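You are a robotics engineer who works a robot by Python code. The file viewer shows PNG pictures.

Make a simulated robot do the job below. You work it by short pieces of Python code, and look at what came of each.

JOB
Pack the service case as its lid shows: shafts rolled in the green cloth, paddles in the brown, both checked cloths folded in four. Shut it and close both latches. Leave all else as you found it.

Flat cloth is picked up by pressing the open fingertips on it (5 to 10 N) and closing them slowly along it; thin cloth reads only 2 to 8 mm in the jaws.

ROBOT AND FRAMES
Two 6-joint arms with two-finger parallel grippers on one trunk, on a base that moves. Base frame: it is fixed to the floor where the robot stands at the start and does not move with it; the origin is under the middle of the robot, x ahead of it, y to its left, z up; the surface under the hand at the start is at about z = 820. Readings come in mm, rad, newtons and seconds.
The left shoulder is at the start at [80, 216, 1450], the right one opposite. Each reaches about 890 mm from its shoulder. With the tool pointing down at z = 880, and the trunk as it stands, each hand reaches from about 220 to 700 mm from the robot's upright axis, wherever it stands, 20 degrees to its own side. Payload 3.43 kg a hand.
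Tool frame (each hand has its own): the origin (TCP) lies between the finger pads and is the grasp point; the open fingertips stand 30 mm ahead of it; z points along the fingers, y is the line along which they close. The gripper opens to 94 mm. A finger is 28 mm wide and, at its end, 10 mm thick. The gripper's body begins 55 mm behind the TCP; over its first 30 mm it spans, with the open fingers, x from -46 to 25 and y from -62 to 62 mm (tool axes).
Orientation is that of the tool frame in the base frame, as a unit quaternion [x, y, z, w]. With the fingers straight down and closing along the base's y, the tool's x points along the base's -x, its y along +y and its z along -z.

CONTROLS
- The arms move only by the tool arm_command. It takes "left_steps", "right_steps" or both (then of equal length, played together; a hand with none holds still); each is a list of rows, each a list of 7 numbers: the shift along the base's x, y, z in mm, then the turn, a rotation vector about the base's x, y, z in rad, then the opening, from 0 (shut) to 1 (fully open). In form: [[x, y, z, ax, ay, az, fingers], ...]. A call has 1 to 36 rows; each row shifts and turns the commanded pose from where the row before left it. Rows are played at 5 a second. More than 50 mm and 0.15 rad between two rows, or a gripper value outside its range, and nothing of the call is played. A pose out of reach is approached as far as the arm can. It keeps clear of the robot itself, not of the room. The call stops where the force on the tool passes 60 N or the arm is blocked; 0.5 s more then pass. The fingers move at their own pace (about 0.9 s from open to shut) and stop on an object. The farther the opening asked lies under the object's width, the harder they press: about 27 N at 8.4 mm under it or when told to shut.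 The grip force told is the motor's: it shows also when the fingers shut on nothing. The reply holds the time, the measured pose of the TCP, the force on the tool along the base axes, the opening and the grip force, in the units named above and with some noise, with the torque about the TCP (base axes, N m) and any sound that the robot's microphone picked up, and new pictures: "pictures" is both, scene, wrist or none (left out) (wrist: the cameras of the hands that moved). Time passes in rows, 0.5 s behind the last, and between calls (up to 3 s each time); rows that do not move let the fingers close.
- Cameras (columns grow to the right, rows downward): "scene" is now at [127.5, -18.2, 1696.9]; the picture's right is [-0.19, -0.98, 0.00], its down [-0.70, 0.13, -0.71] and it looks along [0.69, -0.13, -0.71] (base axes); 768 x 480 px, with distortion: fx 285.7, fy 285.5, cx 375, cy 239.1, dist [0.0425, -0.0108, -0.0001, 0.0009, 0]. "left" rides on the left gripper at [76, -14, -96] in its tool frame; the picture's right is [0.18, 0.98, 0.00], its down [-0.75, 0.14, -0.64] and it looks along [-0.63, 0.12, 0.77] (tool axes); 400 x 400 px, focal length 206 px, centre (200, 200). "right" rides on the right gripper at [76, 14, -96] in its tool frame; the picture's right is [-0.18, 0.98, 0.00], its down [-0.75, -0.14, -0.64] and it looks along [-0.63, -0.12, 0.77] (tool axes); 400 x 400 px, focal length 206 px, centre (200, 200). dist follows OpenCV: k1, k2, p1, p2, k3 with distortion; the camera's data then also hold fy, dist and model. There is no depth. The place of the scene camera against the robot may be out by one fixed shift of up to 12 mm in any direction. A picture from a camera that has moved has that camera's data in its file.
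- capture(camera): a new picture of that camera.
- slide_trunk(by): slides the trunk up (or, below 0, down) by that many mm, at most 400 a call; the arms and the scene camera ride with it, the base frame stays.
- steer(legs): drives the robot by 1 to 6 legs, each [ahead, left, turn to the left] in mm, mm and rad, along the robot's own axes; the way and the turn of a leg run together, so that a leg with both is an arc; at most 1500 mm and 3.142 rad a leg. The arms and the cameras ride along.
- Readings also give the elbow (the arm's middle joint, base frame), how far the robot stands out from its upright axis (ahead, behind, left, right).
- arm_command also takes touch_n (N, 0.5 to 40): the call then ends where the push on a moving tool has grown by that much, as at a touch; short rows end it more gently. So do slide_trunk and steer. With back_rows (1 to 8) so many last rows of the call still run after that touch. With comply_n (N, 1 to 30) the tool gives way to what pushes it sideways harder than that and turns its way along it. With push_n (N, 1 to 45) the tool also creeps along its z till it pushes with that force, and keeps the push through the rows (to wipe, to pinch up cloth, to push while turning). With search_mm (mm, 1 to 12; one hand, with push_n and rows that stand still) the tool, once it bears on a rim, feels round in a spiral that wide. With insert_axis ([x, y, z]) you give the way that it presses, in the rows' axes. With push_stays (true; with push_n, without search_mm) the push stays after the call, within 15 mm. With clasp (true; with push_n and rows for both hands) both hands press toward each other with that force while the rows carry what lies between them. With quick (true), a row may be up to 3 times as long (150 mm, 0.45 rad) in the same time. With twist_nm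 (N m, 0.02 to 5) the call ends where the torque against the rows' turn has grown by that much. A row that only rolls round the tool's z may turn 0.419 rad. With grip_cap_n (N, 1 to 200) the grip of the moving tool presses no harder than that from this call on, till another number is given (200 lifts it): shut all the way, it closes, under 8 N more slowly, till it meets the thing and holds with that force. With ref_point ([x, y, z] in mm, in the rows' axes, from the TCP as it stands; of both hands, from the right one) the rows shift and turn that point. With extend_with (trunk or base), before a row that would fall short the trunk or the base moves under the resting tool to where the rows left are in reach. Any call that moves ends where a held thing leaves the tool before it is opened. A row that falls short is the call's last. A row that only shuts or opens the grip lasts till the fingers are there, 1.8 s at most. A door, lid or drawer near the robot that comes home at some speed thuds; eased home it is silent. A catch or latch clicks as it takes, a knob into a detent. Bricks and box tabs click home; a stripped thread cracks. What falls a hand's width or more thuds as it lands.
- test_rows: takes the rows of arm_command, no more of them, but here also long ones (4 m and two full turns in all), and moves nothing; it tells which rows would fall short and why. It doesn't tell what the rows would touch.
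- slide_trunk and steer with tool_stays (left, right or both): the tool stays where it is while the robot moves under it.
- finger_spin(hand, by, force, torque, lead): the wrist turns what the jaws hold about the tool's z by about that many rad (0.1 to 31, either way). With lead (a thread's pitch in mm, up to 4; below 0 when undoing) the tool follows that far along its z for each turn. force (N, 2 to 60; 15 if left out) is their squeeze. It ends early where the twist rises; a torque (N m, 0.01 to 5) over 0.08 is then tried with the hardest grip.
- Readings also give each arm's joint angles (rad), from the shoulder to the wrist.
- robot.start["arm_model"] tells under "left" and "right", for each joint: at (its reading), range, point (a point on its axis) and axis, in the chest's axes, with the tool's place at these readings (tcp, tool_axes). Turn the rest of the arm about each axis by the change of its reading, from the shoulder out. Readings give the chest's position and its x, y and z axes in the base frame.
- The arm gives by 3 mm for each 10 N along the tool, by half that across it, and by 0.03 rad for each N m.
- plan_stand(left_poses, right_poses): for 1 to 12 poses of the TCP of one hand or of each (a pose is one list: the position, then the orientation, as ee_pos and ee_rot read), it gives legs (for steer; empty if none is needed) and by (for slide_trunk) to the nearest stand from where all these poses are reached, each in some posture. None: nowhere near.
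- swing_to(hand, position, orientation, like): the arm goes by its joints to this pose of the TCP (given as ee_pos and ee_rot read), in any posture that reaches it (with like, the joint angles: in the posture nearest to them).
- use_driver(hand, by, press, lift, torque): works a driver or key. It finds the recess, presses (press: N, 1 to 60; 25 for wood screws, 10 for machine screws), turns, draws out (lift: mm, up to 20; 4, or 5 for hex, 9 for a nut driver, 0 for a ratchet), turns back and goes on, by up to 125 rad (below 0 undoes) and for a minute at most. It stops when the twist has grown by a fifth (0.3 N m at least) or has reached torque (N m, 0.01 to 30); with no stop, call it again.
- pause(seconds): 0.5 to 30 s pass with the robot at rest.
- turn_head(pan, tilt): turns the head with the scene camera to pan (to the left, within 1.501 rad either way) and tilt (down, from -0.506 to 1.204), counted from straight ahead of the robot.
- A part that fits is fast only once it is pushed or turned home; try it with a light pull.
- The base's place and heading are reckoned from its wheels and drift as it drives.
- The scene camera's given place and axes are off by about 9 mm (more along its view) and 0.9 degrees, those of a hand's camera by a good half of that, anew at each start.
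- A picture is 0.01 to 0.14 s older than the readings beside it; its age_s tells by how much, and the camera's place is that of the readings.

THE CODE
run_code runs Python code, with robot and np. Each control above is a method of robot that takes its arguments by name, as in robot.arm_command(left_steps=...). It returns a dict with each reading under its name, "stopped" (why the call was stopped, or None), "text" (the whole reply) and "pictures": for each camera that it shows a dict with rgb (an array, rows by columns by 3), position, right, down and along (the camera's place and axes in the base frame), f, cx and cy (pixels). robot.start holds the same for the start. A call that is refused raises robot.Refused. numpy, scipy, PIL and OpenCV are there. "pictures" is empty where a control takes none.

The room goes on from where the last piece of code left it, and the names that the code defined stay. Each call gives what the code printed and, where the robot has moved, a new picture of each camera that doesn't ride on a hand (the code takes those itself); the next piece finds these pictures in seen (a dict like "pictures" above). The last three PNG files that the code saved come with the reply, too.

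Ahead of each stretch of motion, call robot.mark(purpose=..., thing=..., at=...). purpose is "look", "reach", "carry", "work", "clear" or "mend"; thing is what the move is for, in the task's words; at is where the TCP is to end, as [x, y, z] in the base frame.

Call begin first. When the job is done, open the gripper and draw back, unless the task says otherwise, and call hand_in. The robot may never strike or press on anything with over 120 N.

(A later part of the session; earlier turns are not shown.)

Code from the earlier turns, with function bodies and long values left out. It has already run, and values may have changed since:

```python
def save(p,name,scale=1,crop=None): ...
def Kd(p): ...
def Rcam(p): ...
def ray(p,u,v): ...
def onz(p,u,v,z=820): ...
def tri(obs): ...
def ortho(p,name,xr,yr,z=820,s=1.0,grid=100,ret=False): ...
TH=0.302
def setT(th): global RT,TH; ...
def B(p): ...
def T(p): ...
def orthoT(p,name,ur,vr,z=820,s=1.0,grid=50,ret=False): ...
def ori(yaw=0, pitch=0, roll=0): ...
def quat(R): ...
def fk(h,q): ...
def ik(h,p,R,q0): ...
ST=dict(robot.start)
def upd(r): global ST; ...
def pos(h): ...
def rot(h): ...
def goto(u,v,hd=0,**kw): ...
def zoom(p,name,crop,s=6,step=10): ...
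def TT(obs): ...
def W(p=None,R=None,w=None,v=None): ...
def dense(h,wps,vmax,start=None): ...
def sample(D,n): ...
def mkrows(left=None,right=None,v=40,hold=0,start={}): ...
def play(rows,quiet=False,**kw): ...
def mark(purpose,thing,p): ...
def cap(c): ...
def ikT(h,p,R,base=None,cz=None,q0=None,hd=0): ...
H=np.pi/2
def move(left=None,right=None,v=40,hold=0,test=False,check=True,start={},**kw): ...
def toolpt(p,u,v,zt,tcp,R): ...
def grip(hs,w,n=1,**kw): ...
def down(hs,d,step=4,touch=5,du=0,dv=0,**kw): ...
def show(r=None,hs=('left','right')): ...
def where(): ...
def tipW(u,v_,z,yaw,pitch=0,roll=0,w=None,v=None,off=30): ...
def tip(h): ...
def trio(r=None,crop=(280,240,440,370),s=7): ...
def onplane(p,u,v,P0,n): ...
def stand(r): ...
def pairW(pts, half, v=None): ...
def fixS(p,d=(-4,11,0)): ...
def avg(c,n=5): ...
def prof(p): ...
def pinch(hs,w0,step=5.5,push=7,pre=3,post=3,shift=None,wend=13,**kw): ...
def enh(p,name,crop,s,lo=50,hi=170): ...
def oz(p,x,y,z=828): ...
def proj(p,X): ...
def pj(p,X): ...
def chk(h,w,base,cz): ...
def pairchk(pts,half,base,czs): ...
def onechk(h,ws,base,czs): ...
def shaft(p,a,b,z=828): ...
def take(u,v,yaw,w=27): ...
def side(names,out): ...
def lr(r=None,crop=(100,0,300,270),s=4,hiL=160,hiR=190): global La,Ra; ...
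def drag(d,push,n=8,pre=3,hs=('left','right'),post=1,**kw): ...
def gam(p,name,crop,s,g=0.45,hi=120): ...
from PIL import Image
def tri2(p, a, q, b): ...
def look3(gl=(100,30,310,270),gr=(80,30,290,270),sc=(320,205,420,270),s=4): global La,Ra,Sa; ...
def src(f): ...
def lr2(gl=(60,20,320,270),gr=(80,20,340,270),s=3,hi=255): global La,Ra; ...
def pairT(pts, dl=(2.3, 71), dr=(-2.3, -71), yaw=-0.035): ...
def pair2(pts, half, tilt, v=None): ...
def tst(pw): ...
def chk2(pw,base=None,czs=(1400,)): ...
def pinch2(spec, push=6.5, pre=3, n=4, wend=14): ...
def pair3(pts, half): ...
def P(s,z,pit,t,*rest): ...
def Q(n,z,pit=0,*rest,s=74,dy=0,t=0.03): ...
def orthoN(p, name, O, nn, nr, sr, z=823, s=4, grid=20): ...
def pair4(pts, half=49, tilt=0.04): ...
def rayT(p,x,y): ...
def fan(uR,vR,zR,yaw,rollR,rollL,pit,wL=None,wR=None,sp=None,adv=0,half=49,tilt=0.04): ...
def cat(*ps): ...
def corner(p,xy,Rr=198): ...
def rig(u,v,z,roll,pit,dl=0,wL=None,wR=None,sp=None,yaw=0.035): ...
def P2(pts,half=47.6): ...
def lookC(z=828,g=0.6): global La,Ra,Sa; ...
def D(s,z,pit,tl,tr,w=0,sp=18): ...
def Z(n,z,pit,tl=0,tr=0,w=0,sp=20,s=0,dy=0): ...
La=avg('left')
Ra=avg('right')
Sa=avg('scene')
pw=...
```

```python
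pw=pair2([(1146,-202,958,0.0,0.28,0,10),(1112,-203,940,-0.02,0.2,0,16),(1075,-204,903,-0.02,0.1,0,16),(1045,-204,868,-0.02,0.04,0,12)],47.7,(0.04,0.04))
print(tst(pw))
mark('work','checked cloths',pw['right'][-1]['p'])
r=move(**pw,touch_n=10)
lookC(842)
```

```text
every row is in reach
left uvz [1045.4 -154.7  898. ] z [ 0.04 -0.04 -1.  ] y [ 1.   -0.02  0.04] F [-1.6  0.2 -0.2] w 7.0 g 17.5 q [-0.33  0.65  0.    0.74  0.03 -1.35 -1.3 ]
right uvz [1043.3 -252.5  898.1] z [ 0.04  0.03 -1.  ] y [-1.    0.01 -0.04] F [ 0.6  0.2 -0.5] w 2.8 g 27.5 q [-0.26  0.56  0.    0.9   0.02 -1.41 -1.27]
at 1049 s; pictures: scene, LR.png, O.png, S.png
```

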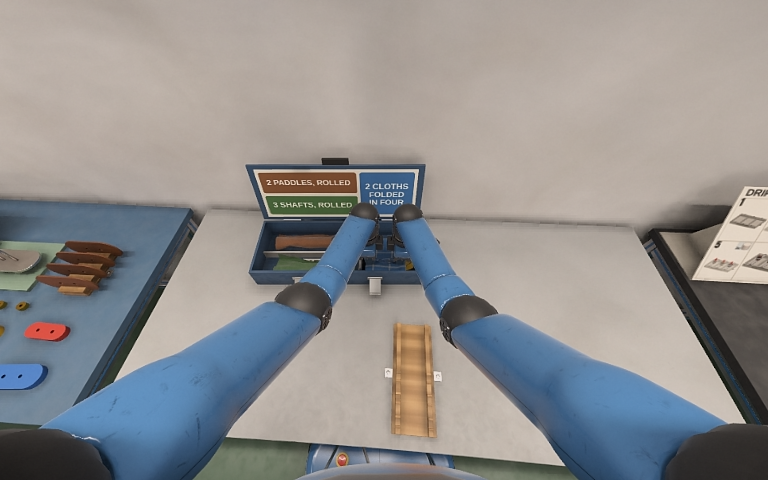

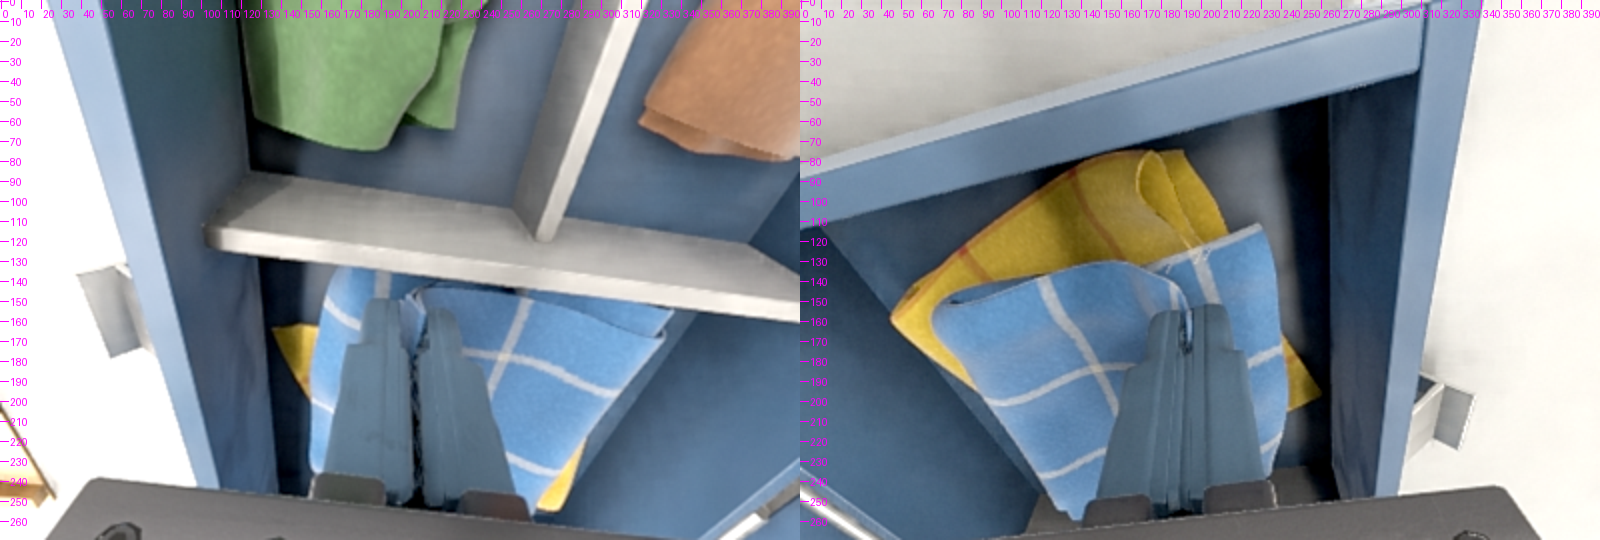

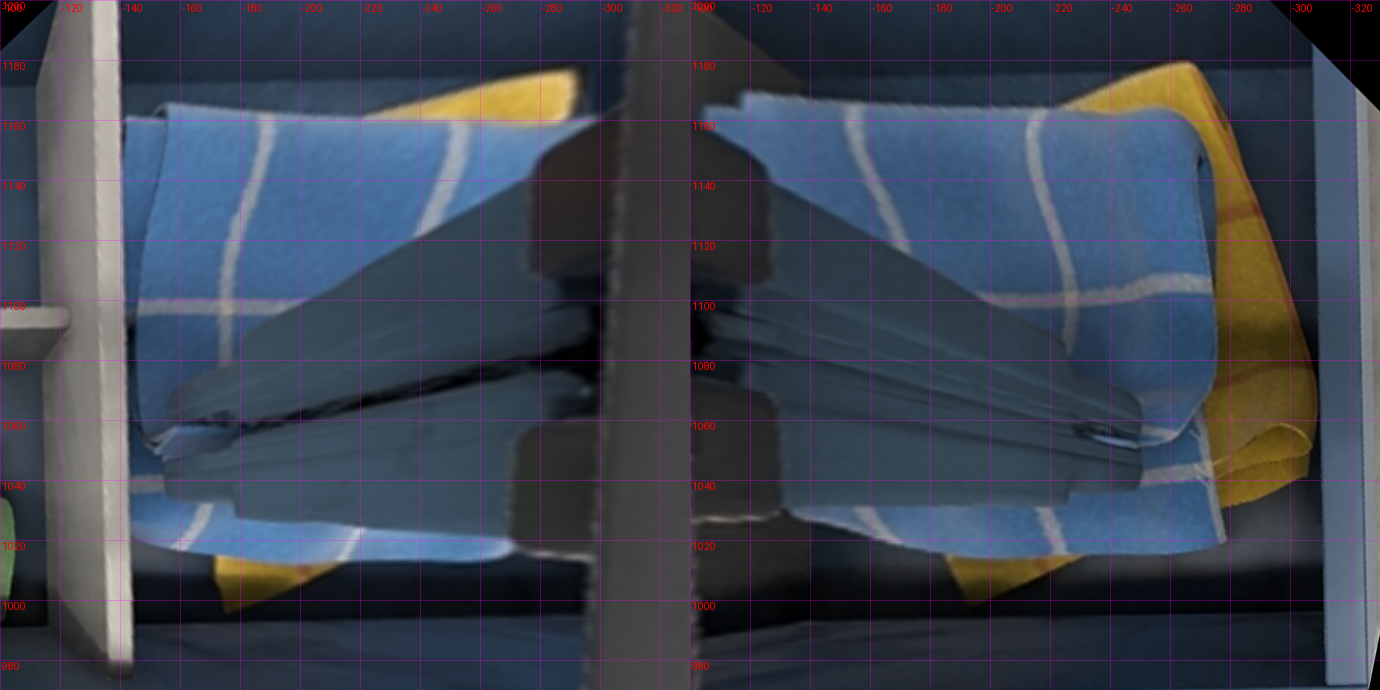

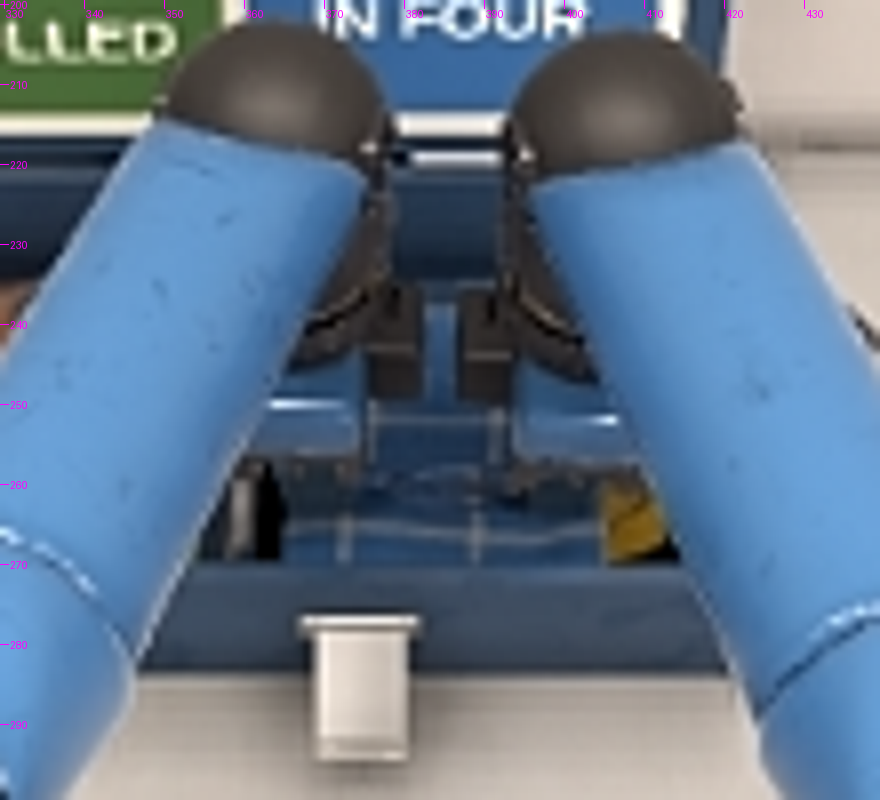

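```python
pw=pair2([(1037,-204.5,852,-0.02,0.03,0,7),(1036.5,-204.5,851.5,-0.02,0.03,16,0.25),(1028,-204.5,854,-0.02,0.02,22,3),(1026,-204.5,880,-0.02,0.02,22,12),(1028,-204,935,0.0,0.1,22,25)],47.7,(0.04,0.04))
print(tst(pw))
mark('clear','checked cloths',pw['right'][-1]['p'])
r=move(**pw,touch_n=10)
lookC(848)
```

```text
every row is in reach
left uvz [1024.8 -154.8  964.7] z [ 0.1  -0.04 -0.99] y [ 1.  -0.   0.1] F [ 0.5 -0.5  0.2] w 23.1 g 0.1 q [-0.35  0.5   0.    1.22  0.01 -1.61 -1.26]
right uvz [1024.6 -253.3  965.2] z [ 0.1   0.04 -0.99] y [-1.    0.01 -0.1 ] F [-1.3  0.9  0.4] w 22.8 g 0.0 q [-0.28  0.44  0.    1.31  0.01 -1.64 -1.25]
at 1055 s; pictures: scene, LR.png, O.png, S.png
```

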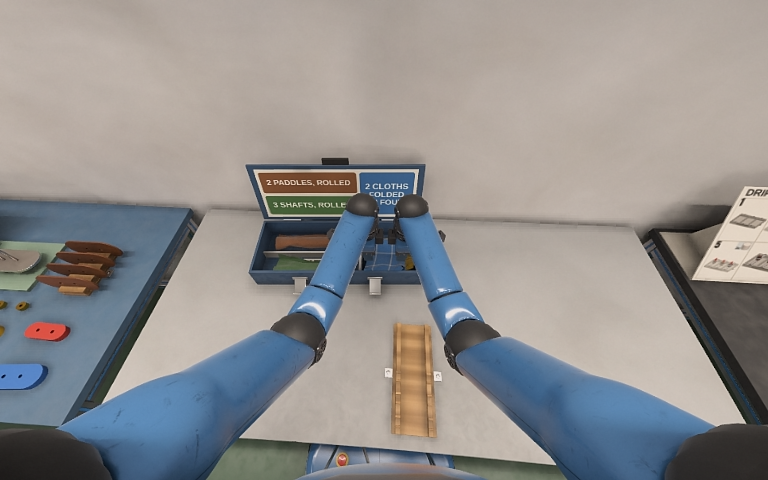

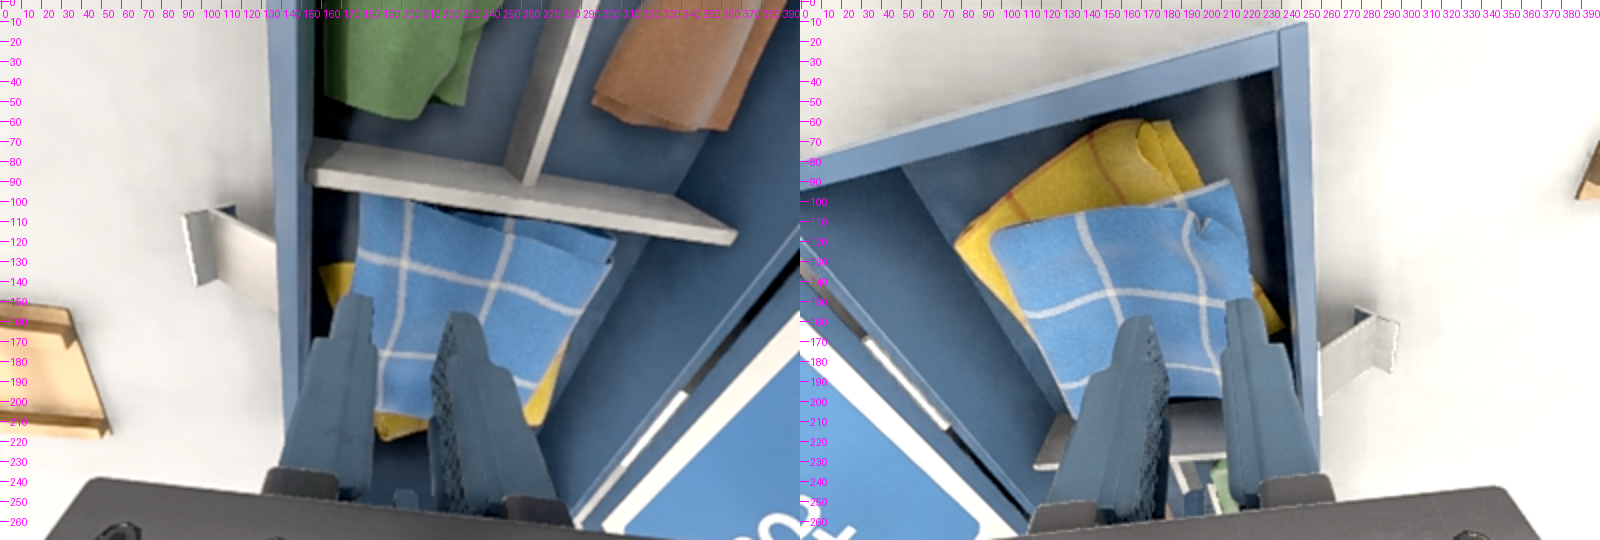

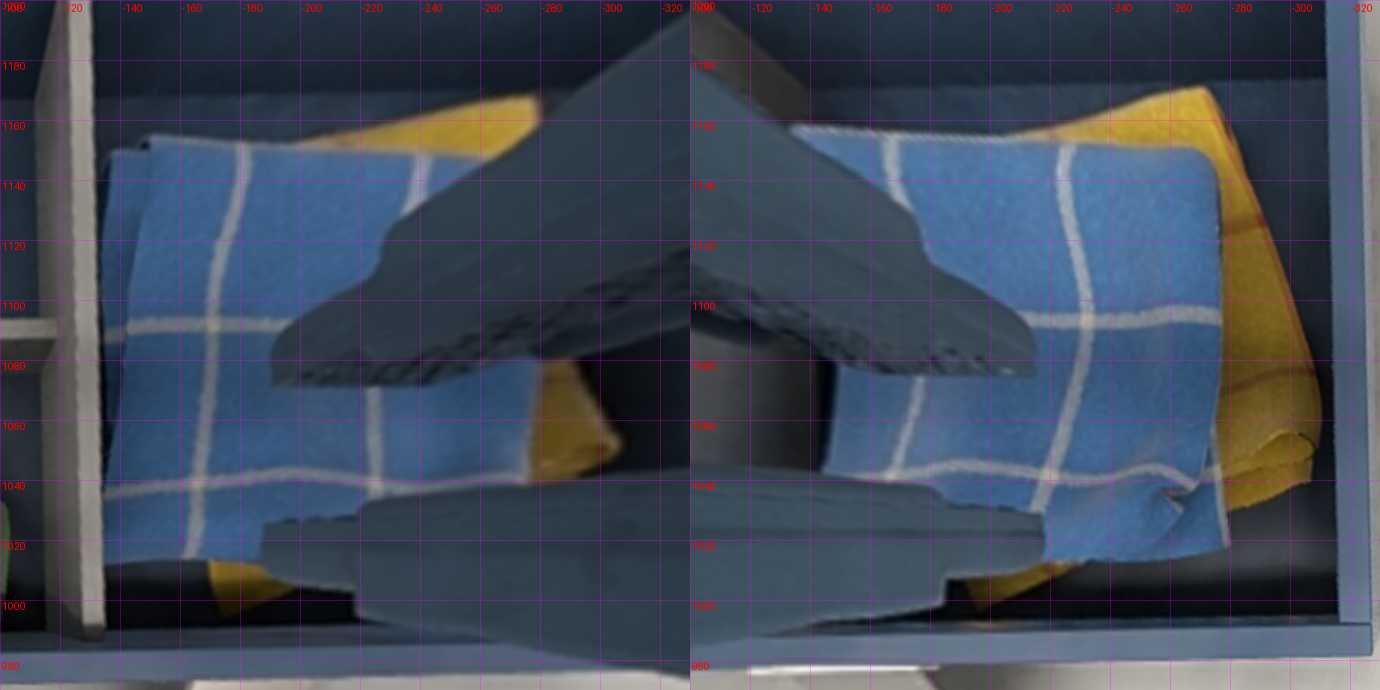

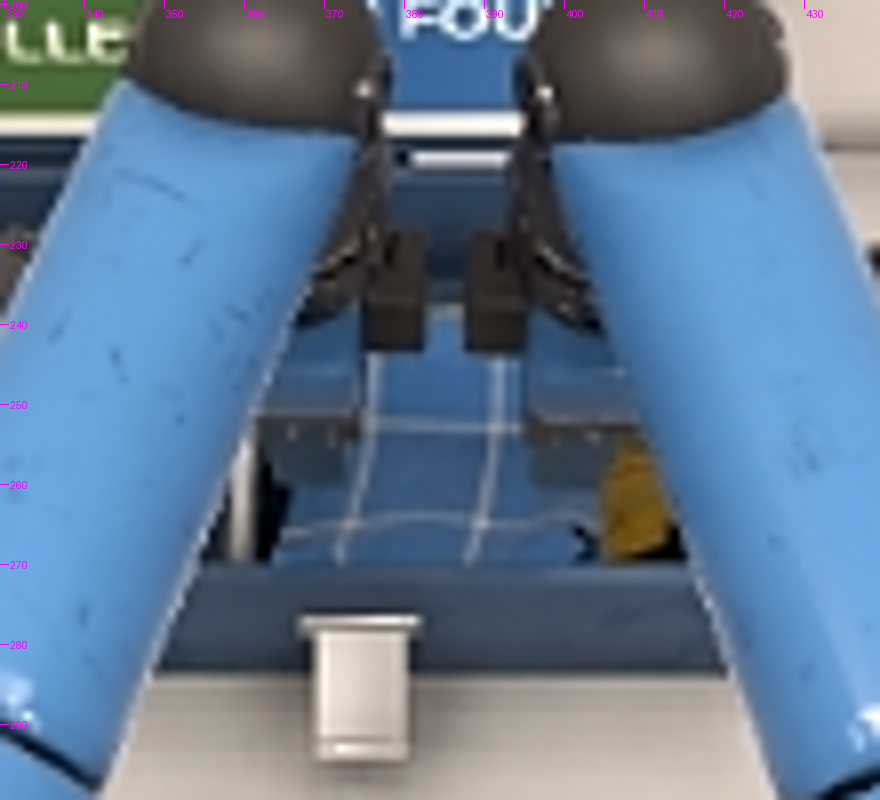

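```python
left=[tipW(1035,-110,1020,-H+0.035,0.4,0,w=40,v=45),tipW(1120,-35,1140,-H+0.035,0.8,0,w=60,v=45)]
right=[tipW(965,-275,960,H+0.035,0.3,0,w=10,v=30),tipW(880,-300,930,H+0.035,0.7,0,w=0,v=30)]
print(tst(dict(left=left,right=right)))
mark('reach','lid',left[-1]['p'])
r=move(left=left,right=right)
La=avg('left');Ra=avg('right');Sa=avg('scene',8)
gam(La,'L.png',(0,0,400,270),3,0.7,230);gam(Ra,'R.png',(0,0,400,270),3,0.7,230)
gam(Sa,'S.png',(240,145,440,305),6,0.8,220)
```

```text
every row is in reach
left uvz [1098.2  -34.9 1160.8] z [ 0.72 -0.   -0.69] y [0.69 0.04 0.72] F [ 1.  -3.2 -0.4] w 60.5 g 0.1 q [-0.14  0.39  0.    1.83 -0.08 -1.42 -1.44]
right uvz [ 860.3 -299.9  952.8] z [ 0.64  0.   -0.77] y [-0.76 -0.04 -0.64] F [0.3 3.7 0.2] w 0.0 g 21.3 q [-0.48 -0.33  0.    2.03 -0.36 -1.09 -1.03]
at 1057 s; pictures: scene, L.png, R.png, S.png
```

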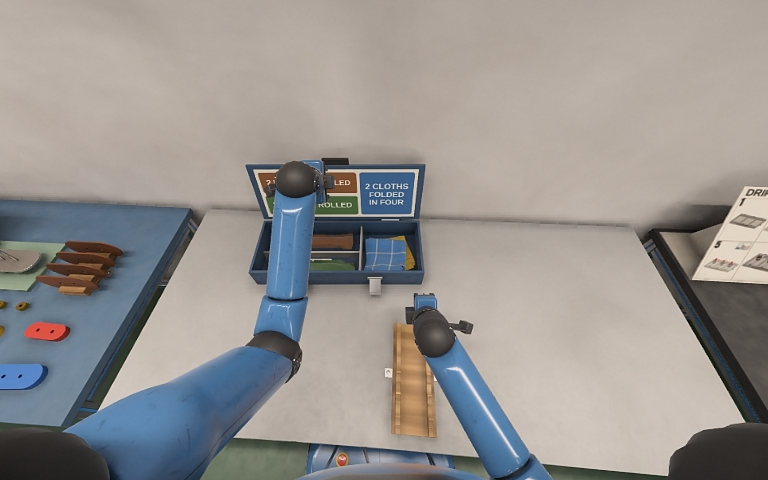

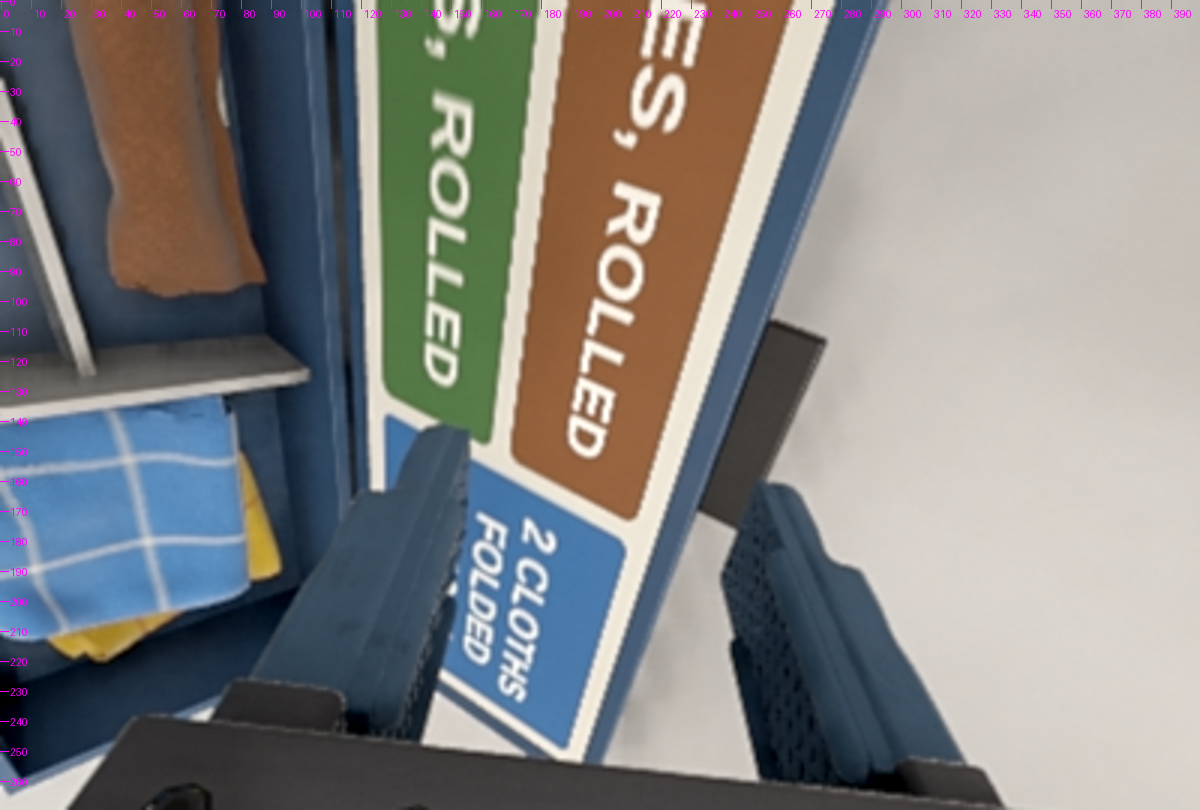

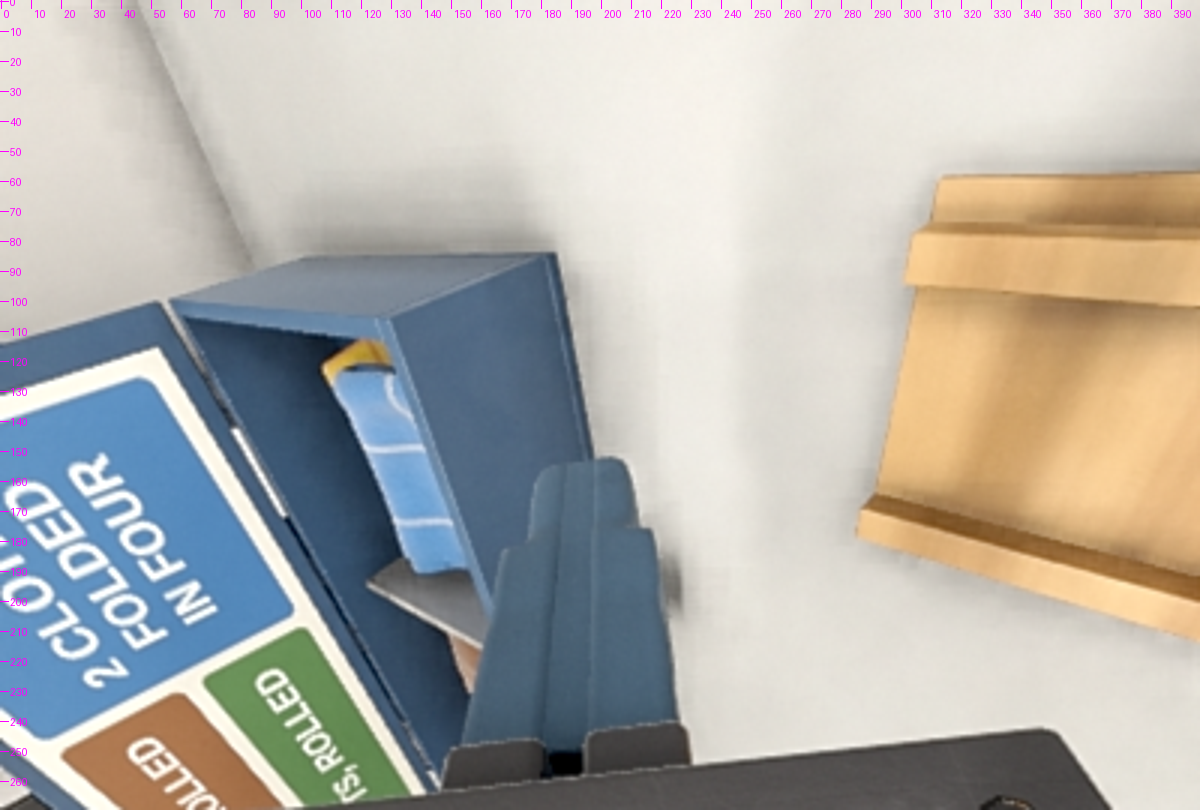

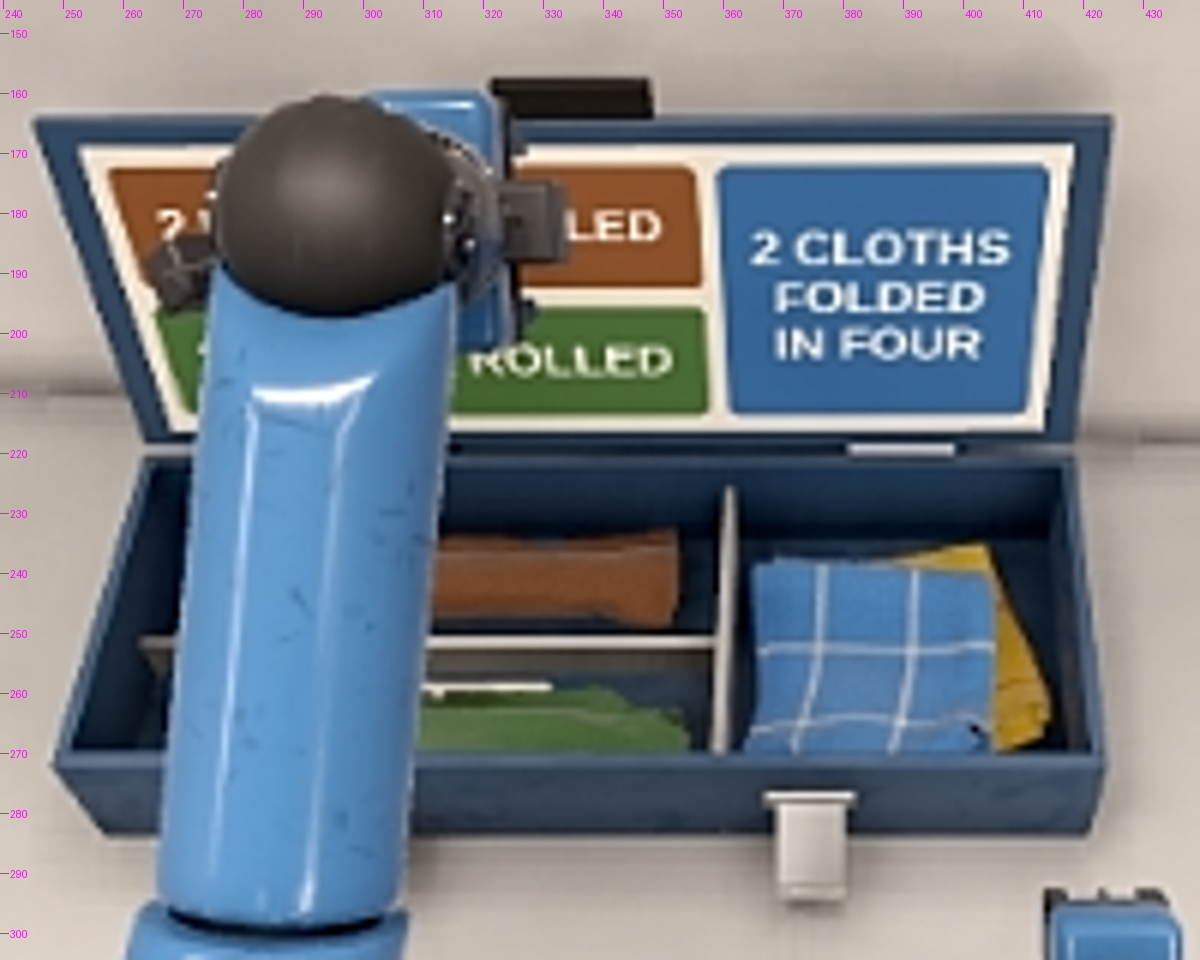

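```python
Sf=fixS(Sa,(-8,11,0))
print('tab TL',tri2(La,(275,113),Sf,(321.3,157.6)))
print('tab BL',tri2(La,(257,106.5),Sf,(322,164)))
print('tab BR',tri2(La,(232,170),Sf,(348.4,163.8)))
print('label TR',tri2(La,(189,249.5),Sf,(418.6,168.4)))
print('brown/blue top',tri2(La,(211,173),Sf,(355,172.5)))
print('label BR',tri2(Ra,(52.5,115.5),Sf,(413.4,216.2)))
print('lid BR',tri2(Ra,(53,100),Sf,(419,218)))
print('body rear R',tri2(Ra,(56.5,100),Sf,(418.3,220.7)))
print('body front R top',tri2(Ra,(131,106),Sf,(423.6,271.5)))
print('body front R bottom',tri2(Ra,(185,84),Sf,(421,283.5)))
print('green/blue bottom',tri2(Ra,(101,207),La,(128.5,137)), tri2(Ra,(101,207),Sf,(357.5,213.3)))
print('wall',oz(Ra,43,0,821),oz(Ra,84,86,821),oz(Sf,240,209.5,821),oz(Sf,440,218,821))
gam(La,'L.png',(215,90,295,190),10,0.7,230)
```

```text
tab TL (array([1240.2,   -5.2, 1130.7]), 8.6)
tab BL (array([1232.7,   -5.4, 1112.5]), 8.3)
tab BR (array([1234. ,  -85.5, 1112.7]), 10.8)
label TR (array([1247. , -302.7, 1084.1]), 19.1)
brown/blue top (array([1226. , -104. , 1087.2]), 8.4)
label BR (array([1203.1, -302.7,  919.5]), 1.6)
lid BR (array([1205.8, -323.2,  906.5]), 0.5)
body rear R (array([1196.1, -321.8,  904. ]), 2.2)
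body front R top (array([ 991. , -326.5,  901.5]), 0.0)
body front R bottom (array([ 987.9, -327.8,  824.2]), 1.0)
green/blue bottom (array([1191. , -118. ,  933.1]), 0.9) (array([1204. , -106.8,  929. ]), 6.0)
wall [1282.3 -447.7  821. ] [1276.7 -320.8  821. ] [1297.2  380.8  821. ] [1280.7 -420.9  821. ]
at 1057 s; pictures: L.png
```

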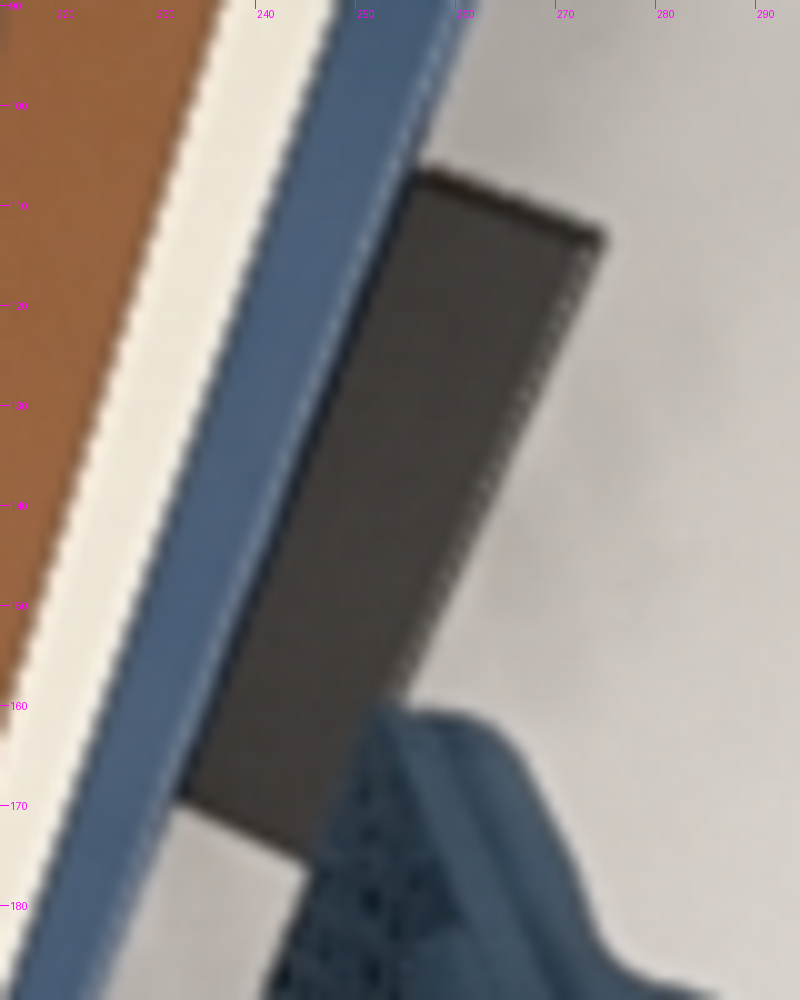

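```python
gam(La,'L.png',(100,110,260,260),7,0.8,255)
cy=0.035; ec=np.array([-np.sin(cy),np.cos(cy),0]); uc=np.array([np.cos(cy),np.sin(cy),0])
Hh=np.array([1190.,-45,905.])
def onv(p,xy,v0):
    o,d=rayT(p,*xy); t=(v0-(o-Hh)@ec)/(d@ec); X=o+t*d; return X,((X-Hh)@uc,X[2]-905)
def onlid(p,xy,ang,off=0):
    o,d=rayT(p,*xy); n=-uc*np.sin(ang)*-1*0+0
    dirl=-uc*np.cos(ang)+np.array([0,0,np.sin(ang)]); nrm=uc*np.sin(ang)+np.array([0,0,np.cos(ang)])
    t=(off-(o-Hh)@nrm)/(d@nrm); X=o+t*d; return np.round(X,1),round((X-Hh)@dirl,1),round((X-Hh)@ec,1)
for a in(100,103,106,110):
    print(a,[onlid(La,xy,np.radians(a))[1:] for xy in[(129,137.5),(209,181),(256,107),(232,169),(274,113),(196,254)]])
print('rim',oz(La,110,0,904),oz(La,118,160,904),oz(La,104,0,904))
```

```text
100 [(np.float64(20.7), np.float64(-78.2)), (np.float64(182.1), np.float64(-74.8)), (np.float64(209.6), np.float64(36.7)), (np.float64(208.0), np.float64(-40.4)), (np.float64(229.1), np.float64(37.6)), (np.float64(198.0), np.float64(-241.9))]
103 [(np.float64(19.5), np.float64(-79.0)), (np.float64(178.4), np.float64(-81.8)), (np.float64(206.6), np.float64(34.0)), (np.float64(205.0), np.float64(-46.8)), (np.float64(226.9), np.float64(34.7)), (np.float64(194.7), np.float64(-257.2))]
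106 [(np.float64(18.6), np.float64(-79.7)), (np.float64(175.3), np.float64(-88.6)), (np.float64(204.3), np.float64(31.4)), (np.float64(202.6), np.float64(-53.0)), (np.float64(225.3), np.float64(31.9)), (np.float64(192.0), np.float64(-272.1))]
110 [(np.float64(17.5), np.float64(-80.5)), (np.float64(172.1), np.float64(-97.3)), (np.float64(202.2), np.float64(27.9)), (np.float64(200.4), np.float64(-61.2)), (np.float64(224.3), np.float64(28.1)), (np.float64(189.3), np.float64(-291.4))]
rim [1183.5   41.3  904. ] [1187.3 -176.   904. ] [1176.2   39.8  904. ]
at 1057 s; pictures: L.png
```

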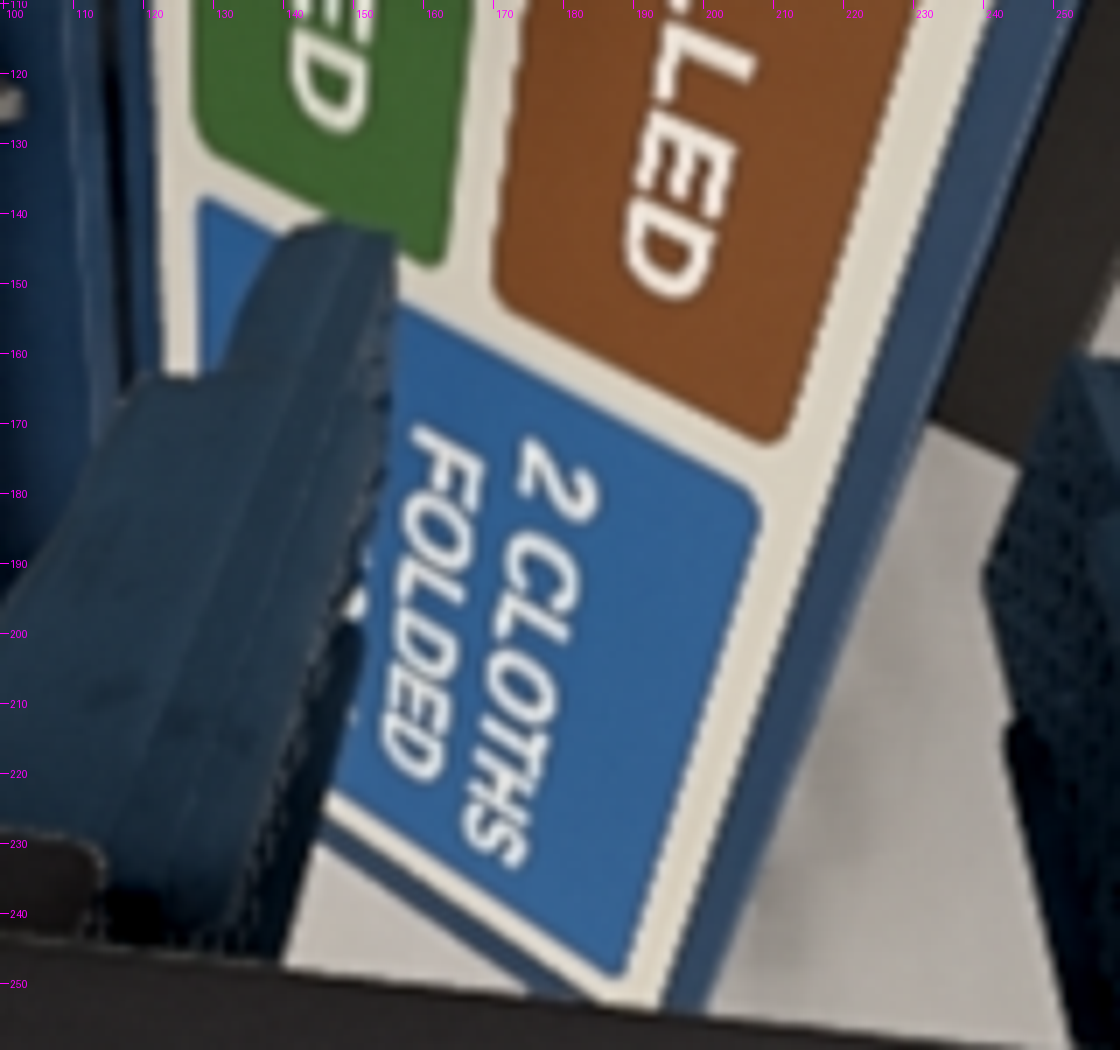

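```python
Hg=np.array([1187.5,-50,905.]); ez=np.array([0,0,1.])
def lidW(a,p,d=16,cu=1.5,cl=2.5,sp=None,back=0,rt=231,th=8):
    er=-uc*np.cos(a)+ez*np.sin(a); n=uc*np.sin(a)+ez*np.cos(a); zt=uc*np.sin(p)-ez*np.cos(p); yt=uc*np.cos(p)+ez*np.sin(p); rho=p-(np.pi/2-a)
    if rho>=0:
        up=Hg+rt*er+th*n+d*zt+cu*yt; w=cu+(th+cl+d*np.sin(rho))/np.cos(rho); c=up-w/2*yt
    else:
        lo=Hg+rt*er+d*zt-cl*yt; w=cl+(th+cu-d*np.sin(rho))/np.cos(rho); c=lo+w/2*yt
    c=c-back*zt
    return tipW(c[0],c[1],c[2],-H+cy,p,0,w=w,v=sp)
a0=np.radians(102.5)
seq=[lidW(a0,0.55,16,10,7,35,38),lidW(a0,0.55,16,10,7,12)]+[lidW(np.radians(a),p) for a,p in[(95,0.55),(80,0.57),(65,0.62),(50,0.72),(35,0.92),(20,1.12),(8,1.28),(0,1.38)]]
print(tst(dict(left=seq)))
for w in seq:
    o=ikT('left',w['p'],w['R']); print(np.round(w['p']),round(w['w'],1),round(o[1],1),np.round(o[0],2))
```

```text
every row is in reach
[1207.  -49. 1166.] 46.3 0.0 [-0.14  0.83  0.    1.17 -0.06 -1.45 -1.44]
[1227.  -48. 1134.] 46.3 0.0 [-0.14  0.87  0.    0.99 -0.06 -1.31 -1.43]
[1198.  -49. 1140.] 26.4 0.0 [-0.14  0.77  0.    1.19 -0.06 -1.42 -1.43]
[1141.  -51. 1141.] 19.6 0.0 [-0.16  0.6   0.    1.51 -0.07 -1.54 -1.43]
[1084.  -53. 1126.] 15.2 0.0 [-0.18  0.41  0.    1.76 -0.09 -1.55 -1.41]
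[1032.  -55. 1095.] 12.4 0.0 [-0.21  0.2   0.    1.93 -0.12 -1.42 -1.38]
[ 990.  -56. 1049.] 12.6 0.0 [-0.25 -0.06  0.    1.98 -0.21 -1.03 -1.29]
[960. -57. 994.] 13.7 0.0 [-0.3  -0.22  0.    1.85 -0.45 -0.58 -1.04]
[947. -57. 946.] 14.5 0.0 [-0.32 -0.24  0.    1.62 -1.19 -0.3  -0.27]
[944. -57. 913.] 15.3 0.0 [-0.33 -0.2   0.    1.41 -2.06 -0.34  0.6 ]
at 1057 s; pictures: scene
```

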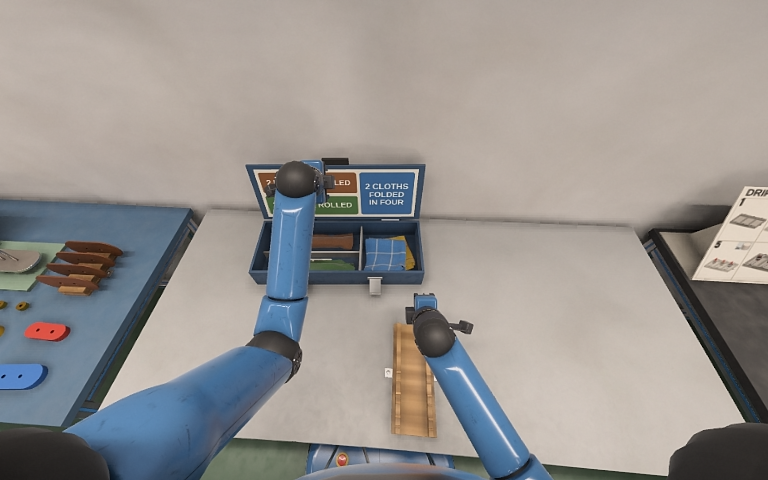

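```python
w0=lidW(a0,0.55,16,10,7,35,30)
mark('reach','lid',w0['p'])
r=move(left=[w0],touch_n=None) if False else move(left=[w0])
La=avg('left')
gam(La,'L.png',(80,20,340,270),4,0.7,230)
print([onlid(La,xy,a0) for xy in[(200,100)]])
def drawpts(p,name,crop,s,pts):
    from PIL import ImageDraw
    I=Image.open(name).convert('RGB');D=ImageDraw.Draw(I)
    for X in pts:
        d=B(X)-np.array(p['position']); w=d@np.array(p['along']); x=p['f']*(d@np.array(p['right']))/w+p['cx']; y=p['f']*(d@np.array(p['down']))/w+p['cy']
        xx=(x-crop[0])*s;yy=(y-crop[1])*s; D.ellipse([xx-3,yy-3,xx+3,yy+3],outline=(255,0,0))
    I.save(name)
def tabpts(a):
    er=-uc*np.cos(a)+ez*np.sin(a); n=uc*np.sin(a)+ez*np.cos(a)
    return [Hg+r_*er+t*n+s*ec for r_ in(211,231) for t in(1,8) for s in(40,-40)]
drawpts(La,'L.png',(80,20,340,270),4,tabpts(a0))
```

```text
left uvz [1211.5  -49.1 1158.6] z [ 0.52  0.01 -0.85] y [0.85 0.04 0.52] F [0.4 0.5 2.4] w 47.2 g 0.1 q [-0.14  0.84  0.    1.13 -0.06 -1.42 -1.44]
[(array([1233.4,  -10. , 1106.4]), np.float64(206.3), np.float64(33.4))]
at 1058 s; pictures: scene, L.png
```

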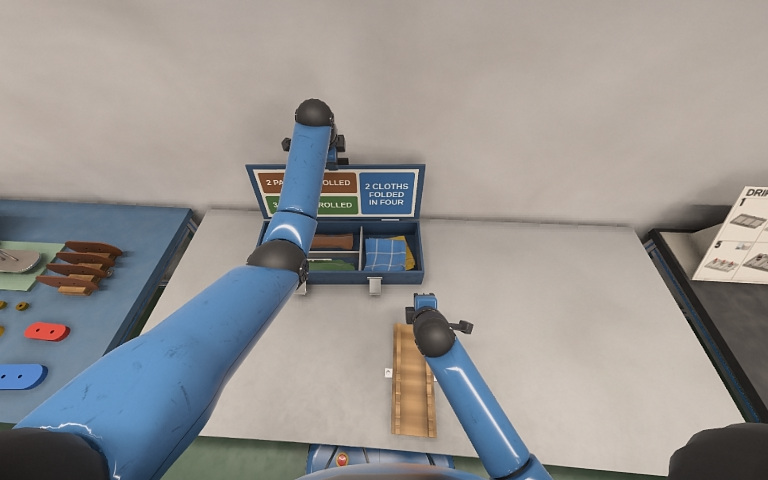

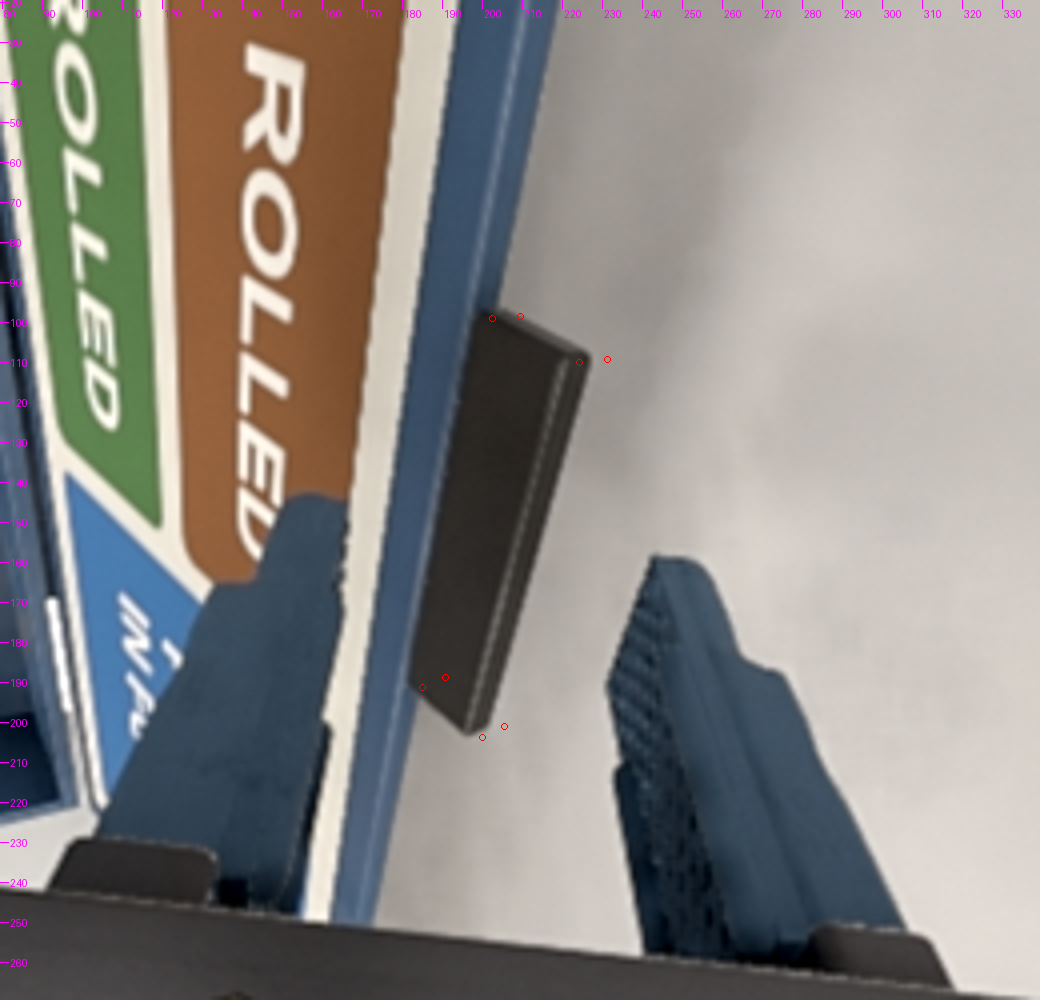

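```python
a0=np.radians(101.9)
r=move(left=[lidW(a0,0.55,17,8,6,8,0,th=7)],touch_n=8)
seq=[lidW(np.radians(a),p,17,2.5,3.5,sp,th=7) for a,p,sp in[(97,0.55,12),(90,0.55,18),(80,0.56,22),(65,0.62,24),(50,0.72,24),(35,0.86,24),(22,0.97,20),(12,1.04,14)]]
for w in seq: w['w']=max(w['w'],15)
print([round(w['w']) for w in seq])
mark('work','lid',seq[-1]['p'])
r=move(left=seq)
La=avg('left');Ra=avg('right');Sa=avg('scene',8)
gam(La,'L.png',(60,20,340,270),4,0.7,230)
drawpts(La,'L.png',(60,20,340,270),4,tabpts(np.radians(12)))
gam(Ra,'R.png',(0,0,400,270),3,0.7,230)
```

```text
left uvz [1223.5  -48.5 1134.4] z [ 0.52 -0.   -0.85] y [0.85 0.03 0.52] F [-0.3 -2.6  0.5] w 41.3 g 0.0 q [-0.14  0.86  0.    1.   -0.05 -1.32 -1.44]
[29, 25, 21, 16, 15, 15, 17, 19]
left uvz [953.1 -56.9 964.2] z [ 0.86  0.   -0.51] y [0.51 0.04 0.86] F [-3.  -2.6 -2.7] w 19.6 g 1.5 q [-0.3  -0.21  0.    1.8  -0.4  -0.61 -1.06]
at 1064 s; pictures: scene, L.png, R.png
```

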